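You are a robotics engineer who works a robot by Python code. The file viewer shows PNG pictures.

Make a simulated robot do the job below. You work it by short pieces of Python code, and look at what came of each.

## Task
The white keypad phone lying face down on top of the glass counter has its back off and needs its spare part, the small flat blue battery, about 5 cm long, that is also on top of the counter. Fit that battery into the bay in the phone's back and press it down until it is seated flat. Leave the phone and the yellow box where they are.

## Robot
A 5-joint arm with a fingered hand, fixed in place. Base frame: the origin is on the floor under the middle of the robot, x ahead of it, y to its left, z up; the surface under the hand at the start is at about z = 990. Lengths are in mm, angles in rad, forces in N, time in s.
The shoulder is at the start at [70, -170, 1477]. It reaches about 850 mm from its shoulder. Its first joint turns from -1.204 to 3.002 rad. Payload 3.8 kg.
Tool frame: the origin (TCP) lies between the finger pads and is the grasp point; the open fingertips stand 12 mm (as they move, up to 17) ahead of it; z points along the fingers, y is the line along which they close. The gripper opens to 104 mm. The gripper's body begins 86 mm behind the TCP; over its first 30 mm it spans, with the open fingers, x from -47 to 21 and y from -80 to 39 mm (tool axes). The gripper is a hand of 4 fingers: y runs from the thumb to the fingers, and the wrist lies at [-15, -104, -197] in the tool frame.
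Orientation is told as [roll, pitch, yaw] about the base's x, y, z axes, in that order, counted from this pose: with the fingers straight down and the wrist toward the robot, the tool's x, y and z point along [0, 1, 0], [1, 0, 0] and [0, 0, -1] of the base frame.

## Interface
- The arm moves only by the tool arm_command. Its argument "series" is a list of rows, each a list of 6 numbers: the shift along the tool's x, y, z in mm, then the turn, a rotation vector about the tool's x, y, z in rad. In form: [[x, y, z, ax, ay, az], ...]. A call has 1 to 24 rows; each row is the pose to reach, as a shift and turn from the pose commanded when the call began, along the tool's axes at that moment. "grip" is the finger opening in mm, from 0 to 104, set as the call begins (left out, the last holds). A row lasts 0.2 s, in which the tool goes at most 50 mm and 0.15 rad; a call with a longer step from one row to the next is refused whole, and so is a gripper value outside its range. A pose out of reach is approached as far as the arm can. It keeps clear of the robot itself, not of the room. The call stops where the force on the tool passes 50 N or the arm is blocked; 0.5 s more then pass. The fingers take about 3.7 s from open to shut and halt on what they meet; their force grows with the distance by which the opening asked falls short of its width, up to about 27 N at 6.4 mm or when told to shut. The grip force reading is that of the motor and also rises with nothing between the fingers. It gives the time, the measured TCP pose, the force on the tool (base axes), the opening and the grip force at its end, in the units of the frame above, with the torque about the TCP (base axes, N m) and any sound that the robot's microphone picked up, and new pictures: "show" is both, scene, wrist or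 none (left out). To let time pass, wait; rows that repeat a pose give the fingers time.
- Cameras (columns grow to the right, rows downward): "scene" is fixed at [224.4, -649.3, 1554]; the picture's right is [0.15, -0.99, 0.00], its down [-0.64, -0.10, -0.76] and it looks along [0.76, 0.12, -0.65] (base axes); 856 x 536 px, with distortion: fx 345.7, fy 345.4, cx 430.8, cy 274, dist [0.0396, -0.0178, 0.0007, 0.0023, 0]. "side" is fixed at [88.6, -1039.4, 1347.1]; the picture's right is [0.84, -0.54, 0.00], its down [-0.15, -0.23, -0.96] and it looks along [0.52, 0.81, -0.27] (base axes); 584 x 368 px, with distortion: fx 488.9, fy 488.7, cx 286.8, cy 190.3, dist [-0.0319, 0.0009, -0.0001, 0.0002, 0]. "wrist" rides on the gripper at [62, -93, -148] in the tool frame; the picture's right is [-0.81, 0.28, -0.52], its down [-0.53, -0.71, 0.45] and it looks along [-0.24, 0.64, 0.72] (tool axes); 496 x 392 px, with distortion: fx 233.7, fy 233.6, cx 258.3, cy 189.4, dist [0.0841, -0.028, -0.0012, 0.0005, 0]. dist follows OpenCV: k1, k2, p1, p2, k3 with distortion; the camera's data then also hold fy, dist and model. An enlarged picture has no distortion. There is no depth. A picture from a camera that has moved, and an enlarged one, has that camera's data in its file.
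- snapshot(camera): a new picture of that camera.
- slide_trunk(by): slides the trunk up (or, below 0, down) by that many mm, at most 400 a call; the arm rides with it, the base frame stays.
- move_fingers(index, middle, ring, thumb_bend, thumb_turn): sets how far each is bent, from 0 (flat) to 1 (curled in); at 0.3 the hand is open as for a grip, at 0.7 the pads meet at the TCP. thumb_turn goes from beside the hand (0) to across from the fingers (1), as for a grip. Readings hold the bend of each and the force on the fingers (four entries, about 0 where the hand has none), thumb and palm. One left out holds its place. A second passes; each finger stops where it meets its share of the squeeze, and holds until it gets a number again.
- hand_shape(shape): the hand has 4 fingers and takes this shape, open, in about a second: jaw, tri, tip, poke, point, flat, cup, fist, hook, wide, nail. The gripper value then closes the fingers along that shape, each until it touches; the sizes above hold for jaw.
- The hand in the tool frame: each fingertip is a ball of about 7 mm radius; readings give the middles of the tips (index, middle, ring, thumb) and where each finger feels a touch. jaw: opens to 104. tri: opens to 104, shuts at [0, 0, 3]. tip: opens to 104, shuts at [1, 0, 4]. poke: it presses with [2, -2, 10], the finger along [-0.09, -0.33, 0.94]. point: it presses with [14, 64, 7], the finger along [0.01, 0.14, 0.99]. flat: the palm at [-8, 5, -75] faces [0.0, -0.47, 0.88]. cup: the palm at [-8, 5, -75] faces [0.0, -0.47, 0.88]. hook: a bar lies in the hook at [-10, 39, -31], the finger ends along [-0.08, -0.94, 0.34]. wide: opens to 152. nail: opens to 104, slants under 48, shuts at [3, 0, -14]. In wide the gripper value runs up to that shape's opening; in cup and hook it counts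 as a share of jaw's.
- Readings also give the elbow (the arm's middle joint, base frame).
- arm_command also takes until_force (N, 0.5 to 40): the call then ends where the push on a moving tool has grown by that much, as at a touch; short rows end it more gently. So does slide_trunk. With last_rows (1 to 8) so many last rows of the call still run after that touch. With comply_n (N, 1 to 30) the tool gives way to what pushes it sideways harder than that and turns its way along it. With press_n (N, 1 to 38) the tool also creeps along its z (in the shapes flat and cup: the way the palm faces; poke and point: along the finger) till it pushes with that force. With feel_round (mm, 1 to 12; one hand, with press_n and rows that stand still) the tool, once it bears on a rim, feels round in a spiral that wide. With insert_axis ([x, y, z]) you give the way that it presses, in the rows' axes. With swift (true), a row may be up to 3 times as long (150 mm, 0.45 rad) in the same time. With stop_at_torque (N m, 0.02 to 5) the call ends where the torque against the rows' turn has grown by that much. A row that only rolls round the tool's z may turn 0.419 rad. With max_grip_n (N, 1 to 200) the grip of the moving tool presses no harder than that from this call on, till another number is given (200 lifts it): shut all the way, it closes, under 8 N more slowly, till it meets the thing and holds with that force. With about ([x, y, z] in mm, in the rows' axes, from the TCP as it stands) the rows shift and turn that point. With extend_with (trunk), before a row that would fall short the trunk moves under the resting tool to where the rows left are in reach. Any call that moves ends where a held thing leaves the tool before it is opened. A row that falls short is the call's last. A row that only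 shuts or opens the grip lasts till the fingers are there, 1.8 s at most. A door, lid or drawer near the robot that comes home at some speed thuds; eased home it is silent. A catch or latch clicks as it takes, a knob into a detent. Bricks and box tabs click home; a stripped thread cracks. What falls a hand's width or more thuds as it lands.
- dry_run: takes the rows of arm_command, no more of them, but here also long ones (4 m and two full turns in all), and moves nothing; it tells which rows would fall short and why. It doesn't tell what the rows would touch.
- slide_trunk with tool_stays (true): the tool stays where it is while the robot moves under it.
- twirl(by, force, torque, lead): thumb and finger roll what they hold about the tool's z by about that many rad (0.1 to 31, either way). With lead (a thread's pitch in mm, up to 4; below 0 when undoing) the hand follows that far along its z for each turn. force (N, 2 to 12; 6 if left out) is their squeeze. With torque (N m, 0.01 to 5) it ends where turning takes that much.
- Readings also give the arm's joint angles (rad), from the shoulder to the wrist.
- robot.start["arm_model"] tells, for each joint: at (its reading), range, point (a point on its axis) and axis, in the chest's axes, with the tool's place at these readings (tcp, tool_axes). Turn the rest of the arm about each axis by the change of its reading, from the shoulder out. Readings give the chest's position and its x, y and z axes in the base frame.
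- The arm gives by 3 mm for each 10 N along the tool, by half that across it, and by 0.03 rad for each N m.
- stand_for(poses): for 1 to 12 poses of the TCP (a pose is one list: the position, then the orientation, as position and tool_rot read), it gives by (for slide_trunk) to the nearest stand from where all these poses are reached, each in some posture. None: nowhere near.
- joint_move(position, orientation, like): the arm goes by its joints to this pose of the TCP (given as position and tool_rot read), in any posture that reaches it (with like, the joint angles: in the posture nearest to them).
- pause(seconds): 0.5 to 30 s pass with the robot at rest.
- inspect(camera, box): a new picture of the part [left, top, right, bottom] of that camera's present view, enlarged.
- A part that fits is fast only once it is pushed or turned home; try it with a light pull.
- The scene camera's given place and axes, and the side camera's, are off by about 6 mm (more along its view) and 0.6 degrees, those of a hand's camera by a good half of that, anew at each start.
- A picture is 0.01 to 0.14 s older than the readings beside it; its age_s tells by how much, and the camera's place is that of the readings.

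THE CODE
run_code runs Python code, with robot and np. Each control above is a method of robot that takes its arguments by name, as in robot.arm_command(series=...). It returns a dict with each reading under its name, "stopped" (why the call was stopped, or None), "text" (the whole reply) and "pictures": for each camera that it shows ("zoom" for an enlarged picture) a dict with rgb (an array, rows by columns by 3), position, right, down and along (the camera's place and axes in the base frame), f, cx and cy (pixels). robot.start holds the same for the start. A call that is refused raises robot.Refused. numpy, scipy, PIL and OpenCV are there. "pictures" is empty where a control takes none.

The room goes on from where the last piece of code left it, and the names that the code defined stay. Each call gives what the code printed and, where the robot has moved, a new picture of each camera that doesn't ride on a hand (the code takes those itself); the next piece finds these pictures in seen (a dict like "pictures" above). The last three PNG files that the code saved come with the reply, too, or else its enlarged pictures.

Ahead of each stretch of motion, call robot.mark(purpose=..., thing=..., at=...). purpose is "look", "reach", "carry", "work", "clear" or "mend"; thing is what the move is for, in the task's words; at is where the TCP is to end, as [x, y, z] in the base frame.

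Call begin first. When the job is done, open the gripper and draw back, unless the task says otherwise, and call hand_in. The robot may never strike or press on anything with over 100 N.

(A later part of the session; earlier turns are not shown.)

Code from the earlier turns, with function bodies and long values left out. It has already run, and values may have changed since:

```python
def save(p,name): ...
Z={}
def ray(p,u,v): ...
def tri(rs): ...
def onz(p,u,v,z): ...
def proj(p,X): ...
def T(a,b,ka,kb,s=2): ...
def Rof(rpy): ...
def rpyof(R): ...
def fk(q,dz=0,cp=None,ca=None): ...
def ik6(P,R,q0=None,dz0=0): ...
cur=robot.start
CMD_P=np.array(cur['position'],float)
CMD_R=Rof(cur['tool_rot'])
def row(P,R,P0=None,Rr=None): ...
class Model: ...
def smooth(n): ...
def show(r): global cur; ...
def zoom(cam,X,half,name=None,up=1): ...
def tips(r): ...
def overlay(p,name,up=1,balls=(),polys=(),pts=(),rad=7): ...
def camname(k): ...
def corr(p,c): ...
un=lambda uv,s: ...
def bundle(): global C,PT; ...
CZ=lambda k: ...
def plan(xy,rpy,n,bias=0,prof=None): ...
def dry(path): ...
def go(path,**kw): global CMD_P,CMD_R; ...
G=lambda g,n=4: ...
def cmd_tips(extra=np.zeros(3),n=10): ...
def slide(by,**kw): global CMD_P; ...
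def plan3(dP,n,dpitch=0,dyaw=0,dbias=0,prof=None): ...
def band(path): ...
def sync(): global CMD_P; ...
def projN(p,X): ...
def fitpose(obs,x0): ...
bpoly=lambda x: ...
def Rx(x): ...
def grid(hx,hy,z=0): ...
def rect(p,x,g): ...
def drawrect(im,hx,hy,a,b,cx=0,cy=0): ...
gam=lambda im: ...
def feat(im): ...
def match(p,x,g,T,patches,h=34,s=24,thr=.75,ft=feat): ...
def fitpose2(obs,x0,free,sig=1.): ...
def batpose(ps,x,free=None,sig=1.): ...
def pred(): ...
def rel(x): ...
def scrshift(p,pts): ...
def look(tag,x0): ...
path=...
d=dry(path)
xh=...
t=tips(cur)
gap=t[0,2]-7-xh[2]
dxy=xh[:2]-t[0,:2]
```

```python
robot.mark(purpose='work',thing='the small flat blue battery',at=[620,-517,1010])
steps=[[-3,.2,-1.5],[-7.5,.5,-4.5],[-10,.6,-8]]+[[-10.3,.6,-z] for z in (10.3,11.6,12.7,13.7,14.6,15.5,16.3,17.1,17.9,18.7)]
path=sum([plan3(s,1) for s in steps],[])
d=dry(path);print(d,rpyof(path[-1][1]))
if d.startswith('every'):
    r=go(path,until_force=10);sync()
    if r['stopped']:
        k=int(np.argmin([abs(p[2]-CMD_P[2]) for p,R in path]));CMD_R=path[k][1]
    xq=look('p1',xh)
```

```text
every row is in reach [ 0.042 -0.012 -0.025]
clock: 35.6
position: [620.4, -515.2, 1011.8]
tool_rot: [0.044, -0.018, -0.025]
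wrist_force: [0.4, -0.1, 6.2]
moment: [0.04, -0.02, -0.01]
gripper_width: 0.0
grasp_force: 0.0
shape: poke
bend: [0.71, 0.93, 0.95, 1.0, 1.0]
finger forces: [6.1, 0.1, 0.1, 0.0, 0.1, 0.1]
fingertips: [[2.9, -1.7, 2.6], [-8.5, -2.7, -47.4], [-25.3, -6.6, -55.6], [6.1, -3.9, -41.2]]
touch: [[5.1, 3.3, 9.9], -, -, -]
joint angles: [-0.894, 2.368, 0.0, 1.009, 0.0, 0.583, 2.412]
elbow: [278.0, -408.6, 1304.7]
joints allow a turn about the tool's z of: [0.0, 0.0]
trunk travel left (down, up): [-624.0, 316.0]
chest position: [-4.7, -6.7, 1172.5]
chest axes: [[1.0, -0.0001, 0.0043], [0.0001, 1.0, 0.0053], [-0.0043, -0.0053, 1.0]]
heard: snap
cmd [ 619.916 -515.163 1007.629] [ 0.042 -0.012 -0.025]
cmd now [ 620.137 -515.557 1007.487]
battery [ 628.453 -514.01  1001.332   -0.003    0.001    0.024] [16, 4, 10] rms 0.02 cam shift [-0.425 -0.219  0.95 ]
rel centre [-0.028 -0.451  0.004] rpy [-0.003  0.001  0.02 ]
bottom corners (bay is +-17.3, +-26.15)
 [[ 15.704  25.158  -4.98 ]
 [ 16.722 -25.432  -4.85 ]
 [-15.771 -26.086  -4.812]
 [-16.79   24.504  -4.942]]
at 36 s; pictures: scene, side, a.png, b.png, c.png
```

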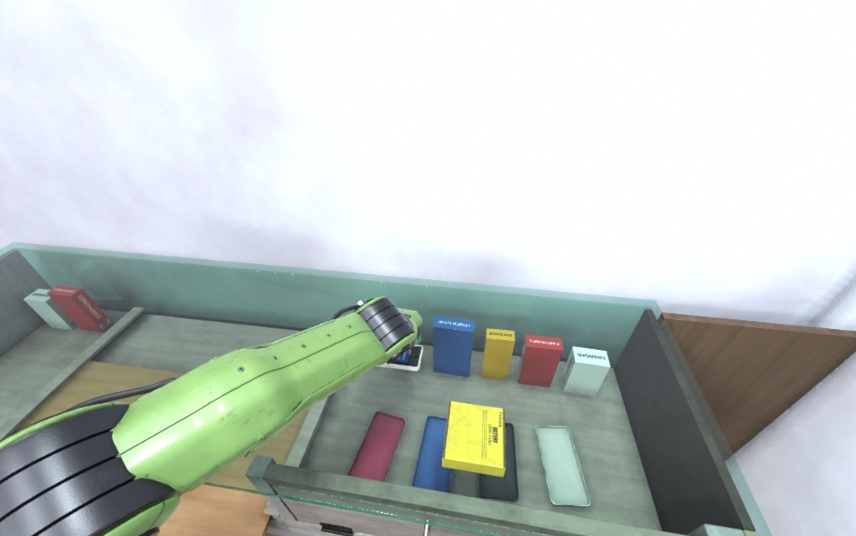

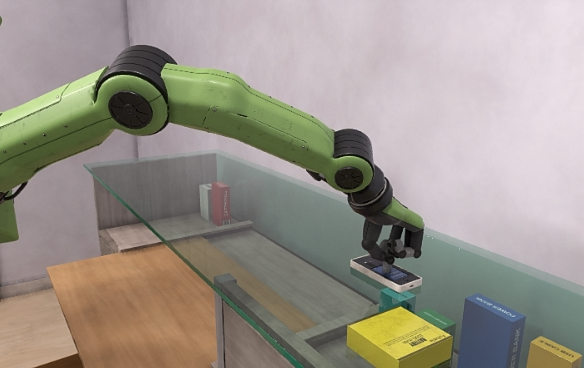

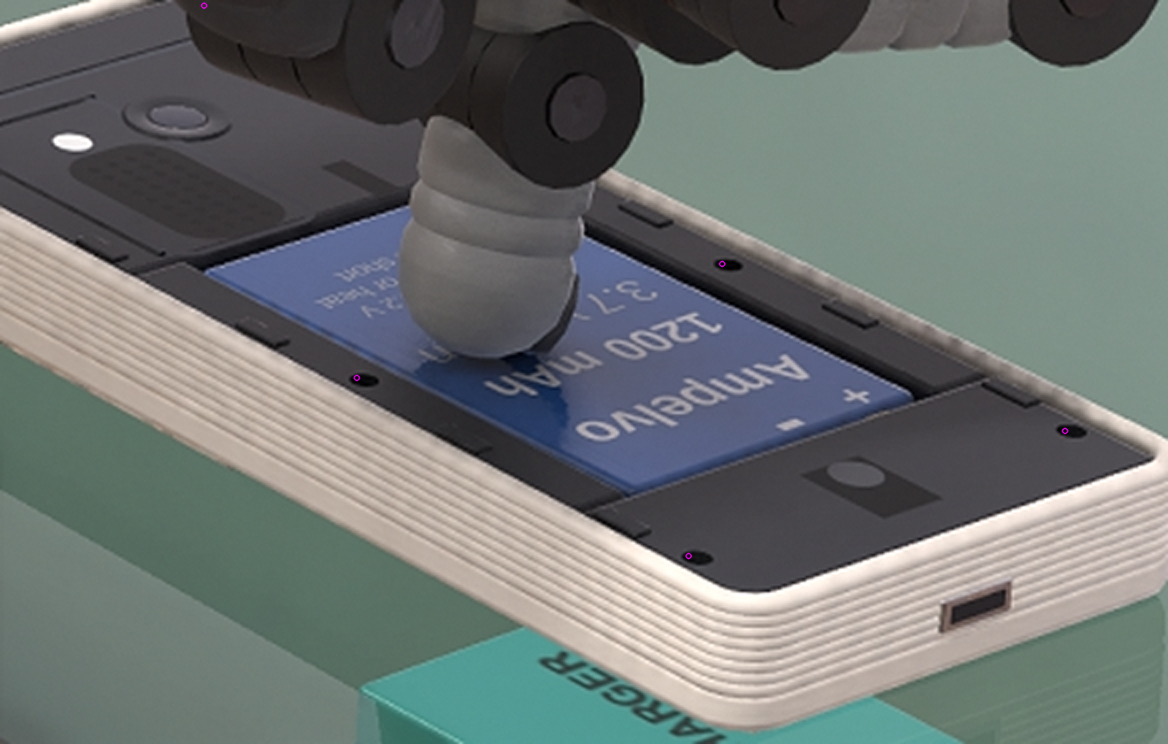

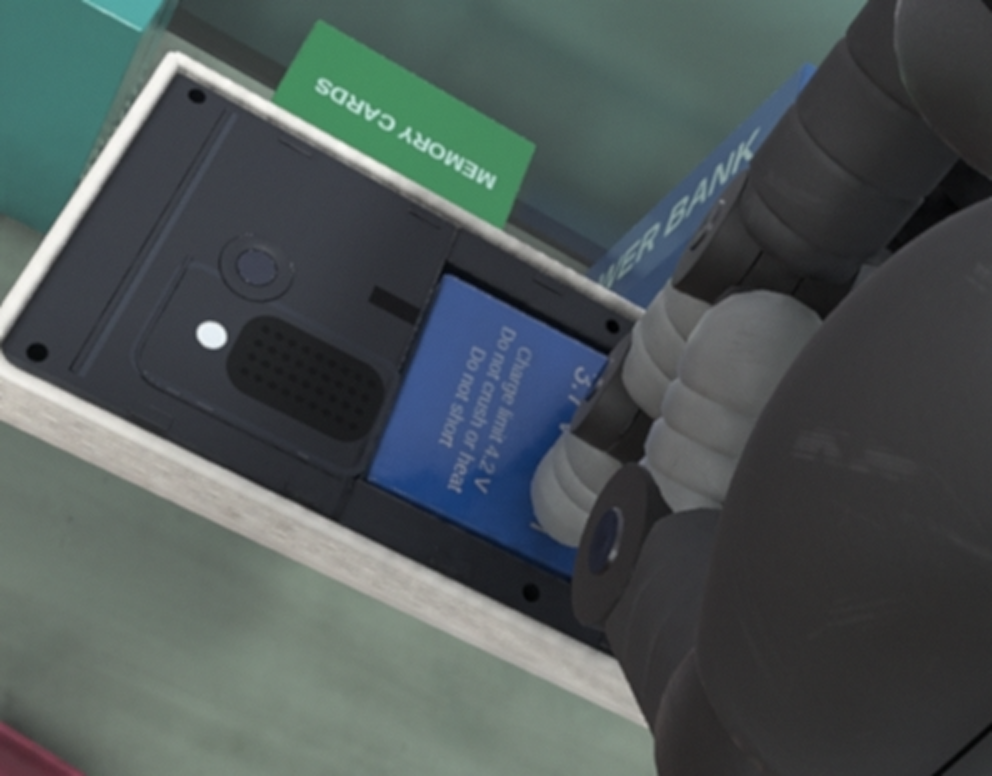

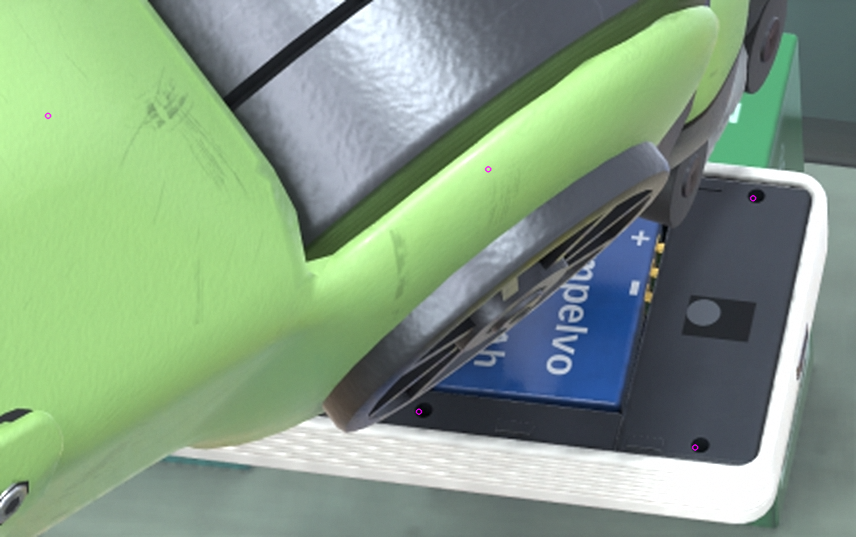

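```python
robot.mark(purpose='clear',thing='the small flat blue battery',at=[620,-515,1108])
slide(100);xf=look('f1',xq)
```

```text
clock: 37.4
position: [621.3, -515.8, 1104.5]
tool_rot: [0.044, -0.014, -0.023]
wrist_force: [0.7, -0.4, -0.1]
moment: [0.0, -0.01, -0.02]
gripper_width: 0.0
grasp_force: 0.1
shape: poke
bend: [0.72, 0.93, 0.95, 1.0, 1.0]
finger forces: [0.0, 0.1, 0.0, 0.0, 0.0, 0.1]
fingertips: [[2.9, -1.7, 2.6], [-8.5, -2.7, -47.4], [-25.3, -6.6, -55.6], [6.1, -3.9, -41.2]]
joint angles: [-0.897, 2.368, 0.0, 1.016, 0.0, 0.578, 2.41]
elbow: [276.9, -405.1, 1398.8]
trunk travel left (down, up): [-724.0, 216.0]
chest position: [-4.9, -7.1, 1273.0]
chest axes: [[1.0, 0.0, 0.0034], [0.0, 1.0, 0.0062], [-0.0034, -0.0062, 1.0]]
cmd [ 620.087 -515.532 1107.712]
battery [ 628.524 -514.038 1001.361   -0.002    0.002    0.023] [27, 27, 27] rms 0.02 cam shift [-0.792 -0.966 -0.579]
rel centre [ 0.042 -0.48   0.033] rpy [-0.002  0.002  0.019]
bottom corners (bay is +-17.3, +-26.15)
 [[ 15.805  25.107  -4.964]
 [ 16.754 -25.484  -4.838]
 [-15.741 -26.092  -4.77 ]
 [-16.689  24.499  -4.896]]
at 37 s; pictures: scene, side, a.png, b.png, c.png
```

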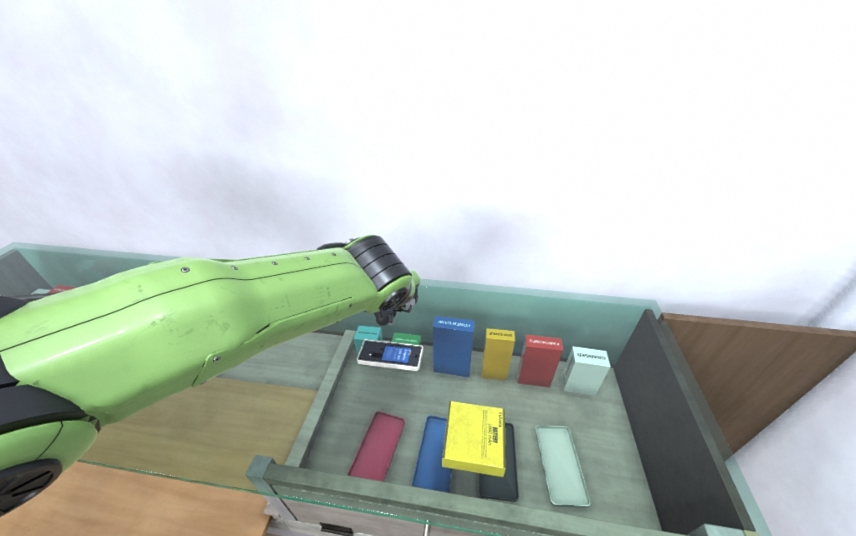

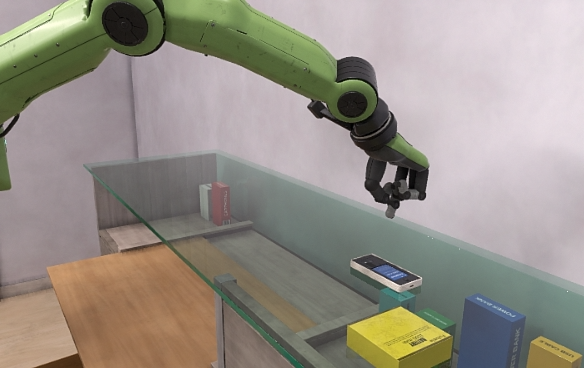

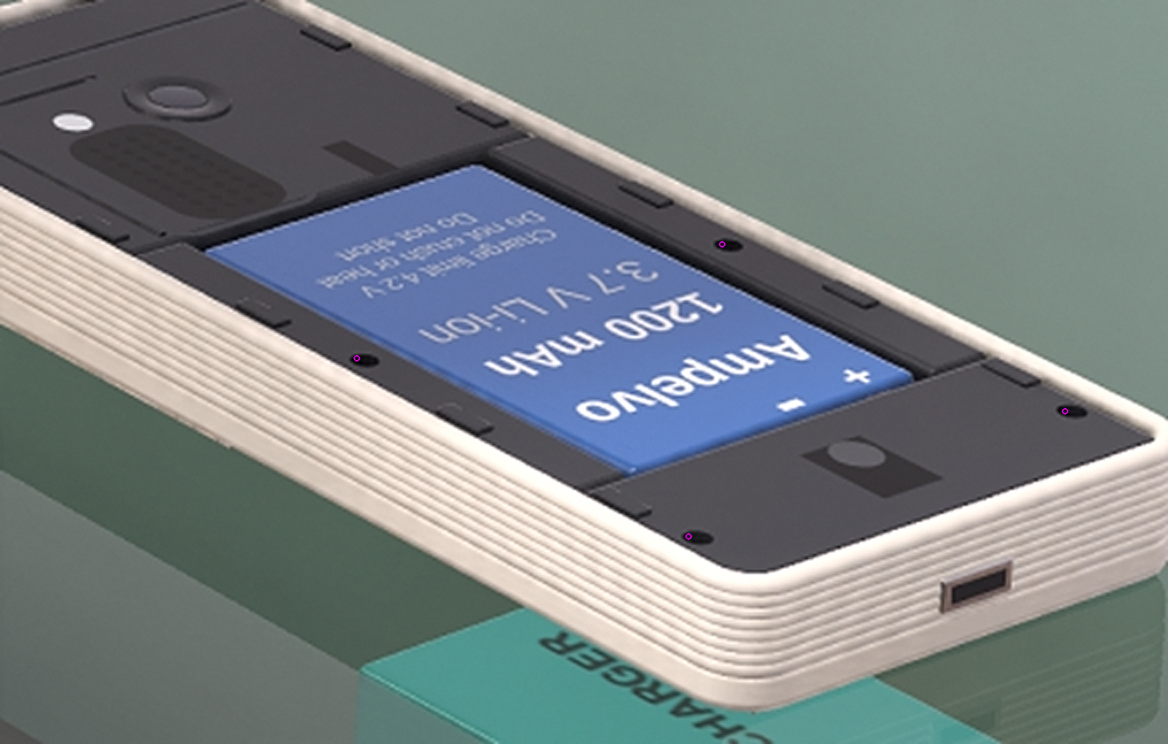

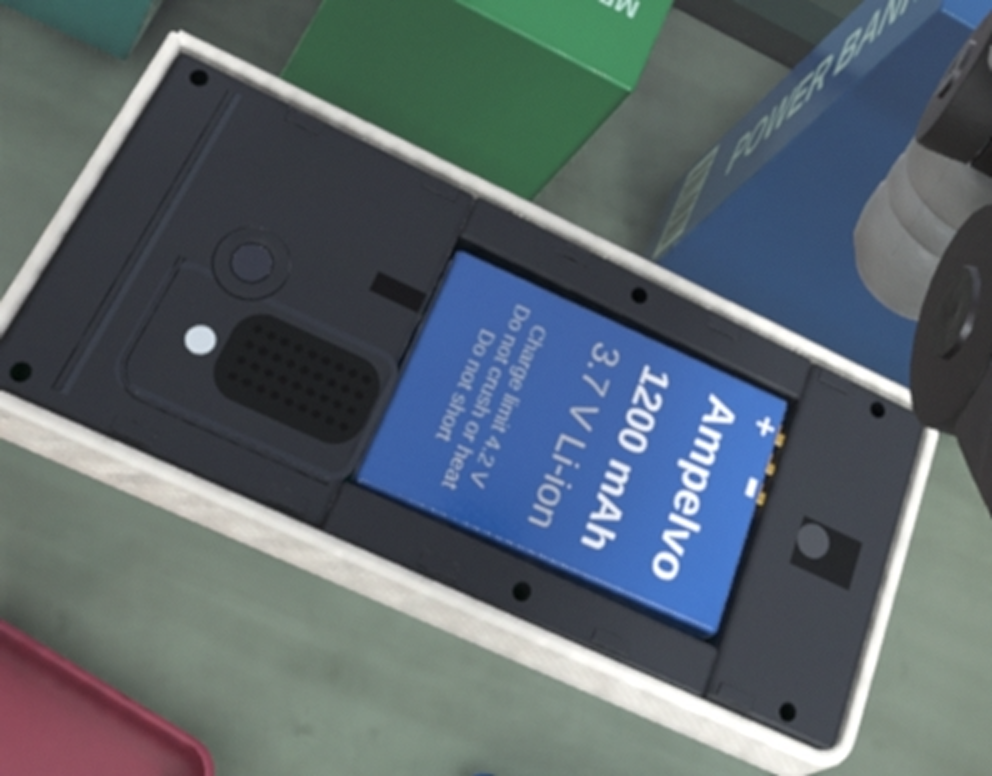

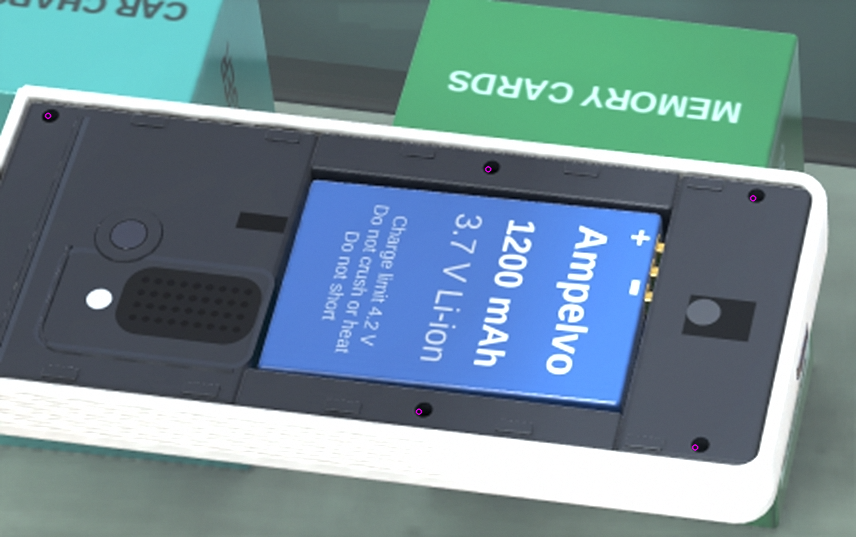

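```python
show(robot.hand_shape(shape='jaw'))
Z['f_sc']=robot.inspect(camera='scene',box=[340,325,530,490])['pictures']['zoom']
overlay(CZ('f_sc'),'a.png',2,polys=[G('X')],pts=G('S',6))
```

```text
clock: 38.3
position: [619.5, -516.0, 1106.8]
tool_rot: [0.043, -0.015, -0.025]
wrist_force: [-0.6, 0.1, -0.3]
moment: [0.04, -0.03, -0.01]
gripper_width: 95.3
grasp_force: 0.1
shape: jaw
bend: [0.32, 0.36, 0.36, 0.33, 0.98]
finger forces: [0.1, 0.0, 0.0, 0.0, 0.1, 0.0]
fingertips: [[5.0, 55.0, 4.3], [-11.0, 52.0, 4.9], [-26.3, 51.1, 1.9], [0.4, -57.4, 2.3]]
joint angles: [-0.897, 2.368, 0.0, 1.014, 0.0, 0.579, 2.412]
elbow: [281.2, -406.1, 1401.2]
trunk travel left (down, up): [-724.0, 216.0]
chest position: [-5.1, -6.7, 1273.0]
chest axes: [[1.0, -0.0001, 0.0035], [0.0, 1.0, 0.0058], [-0.0035, -0.0058, 1.0]]
at 38 s; pictures: scene, side, a.png
```

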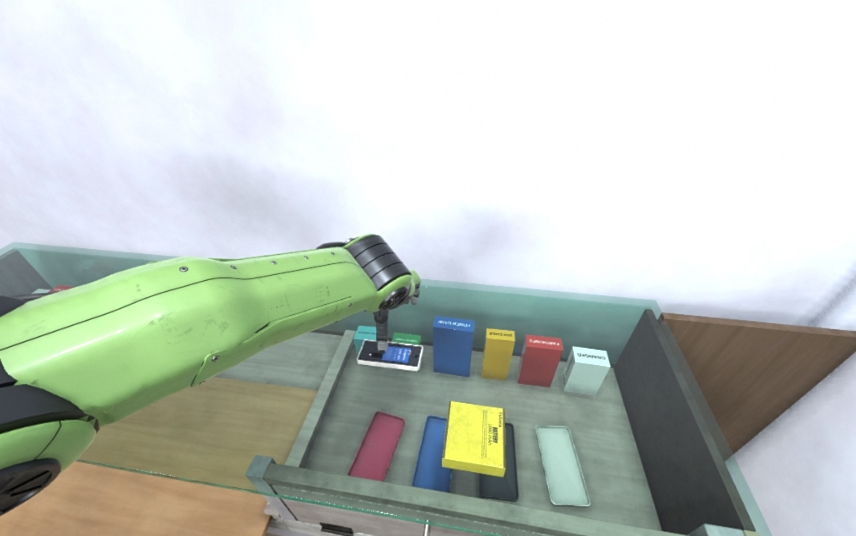

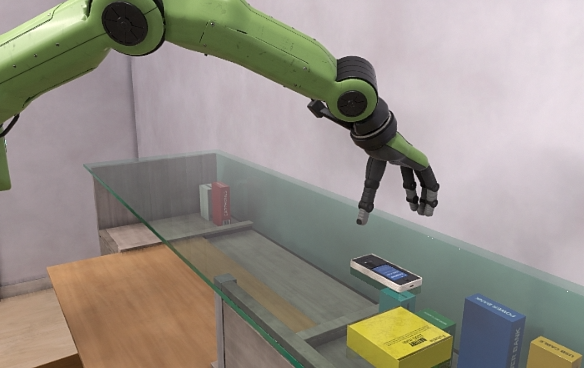

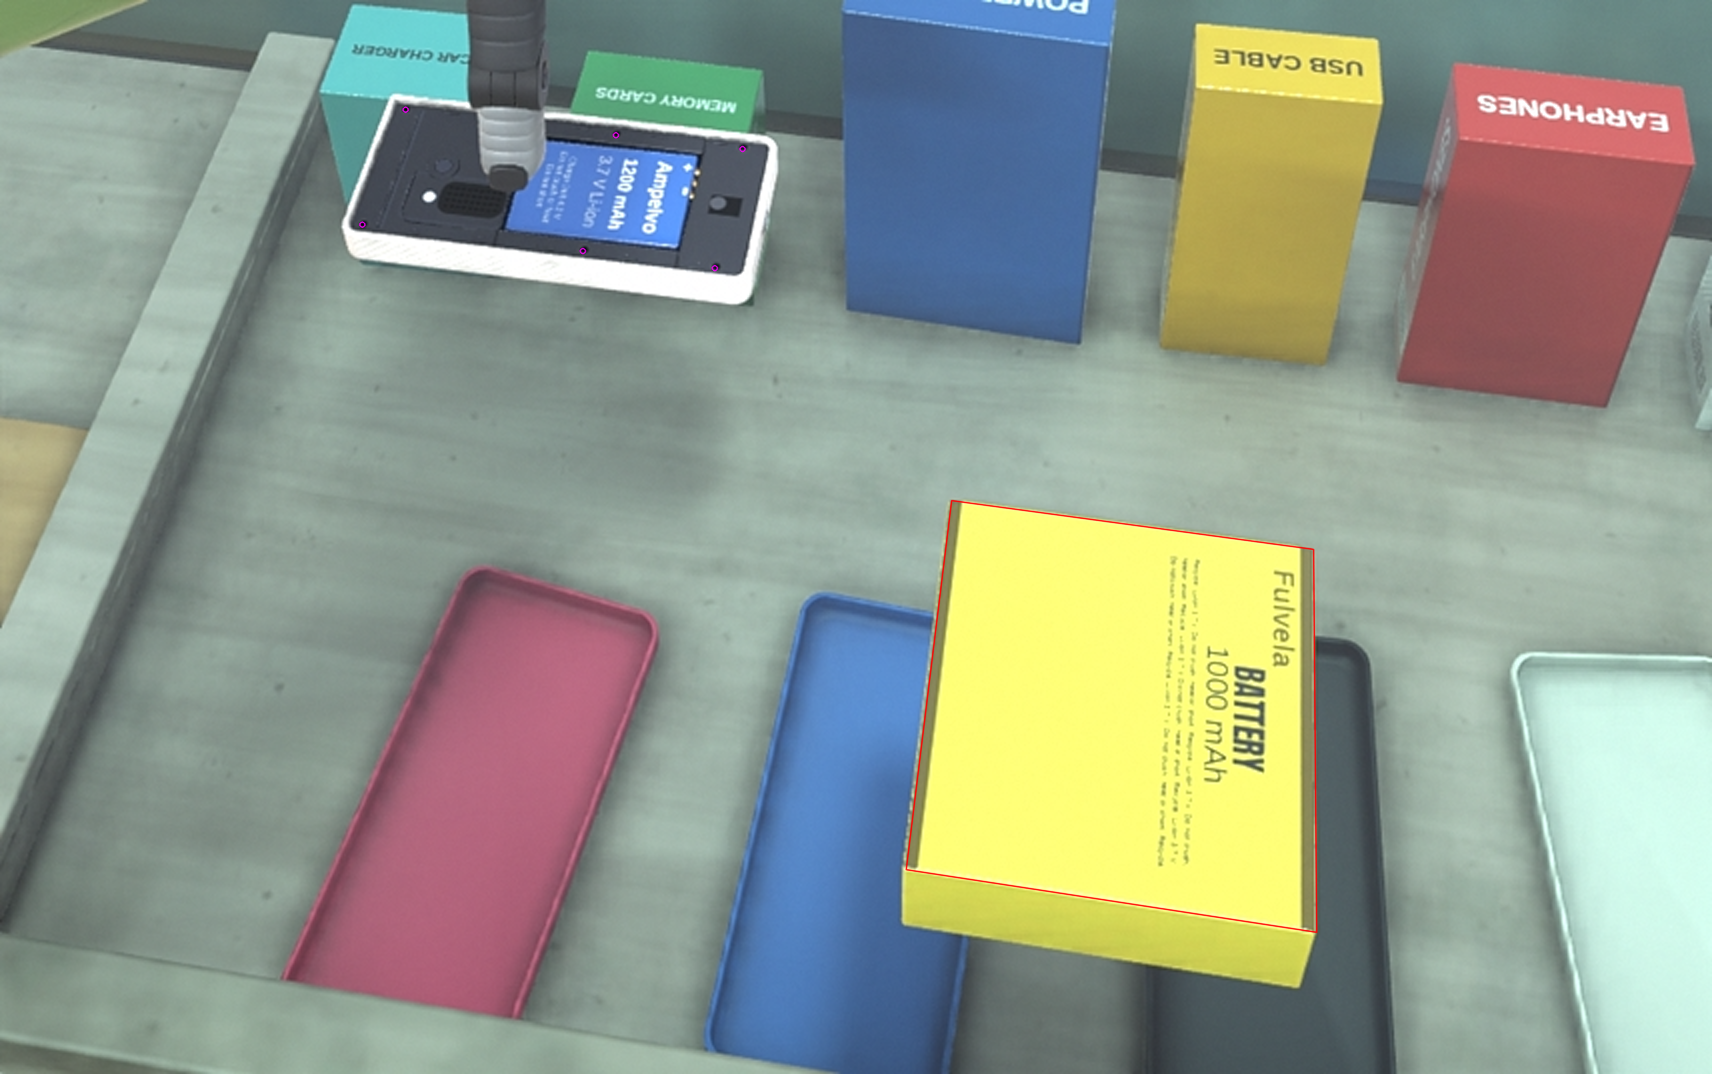

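Request:
hand_in()

```text
Handed in.
```

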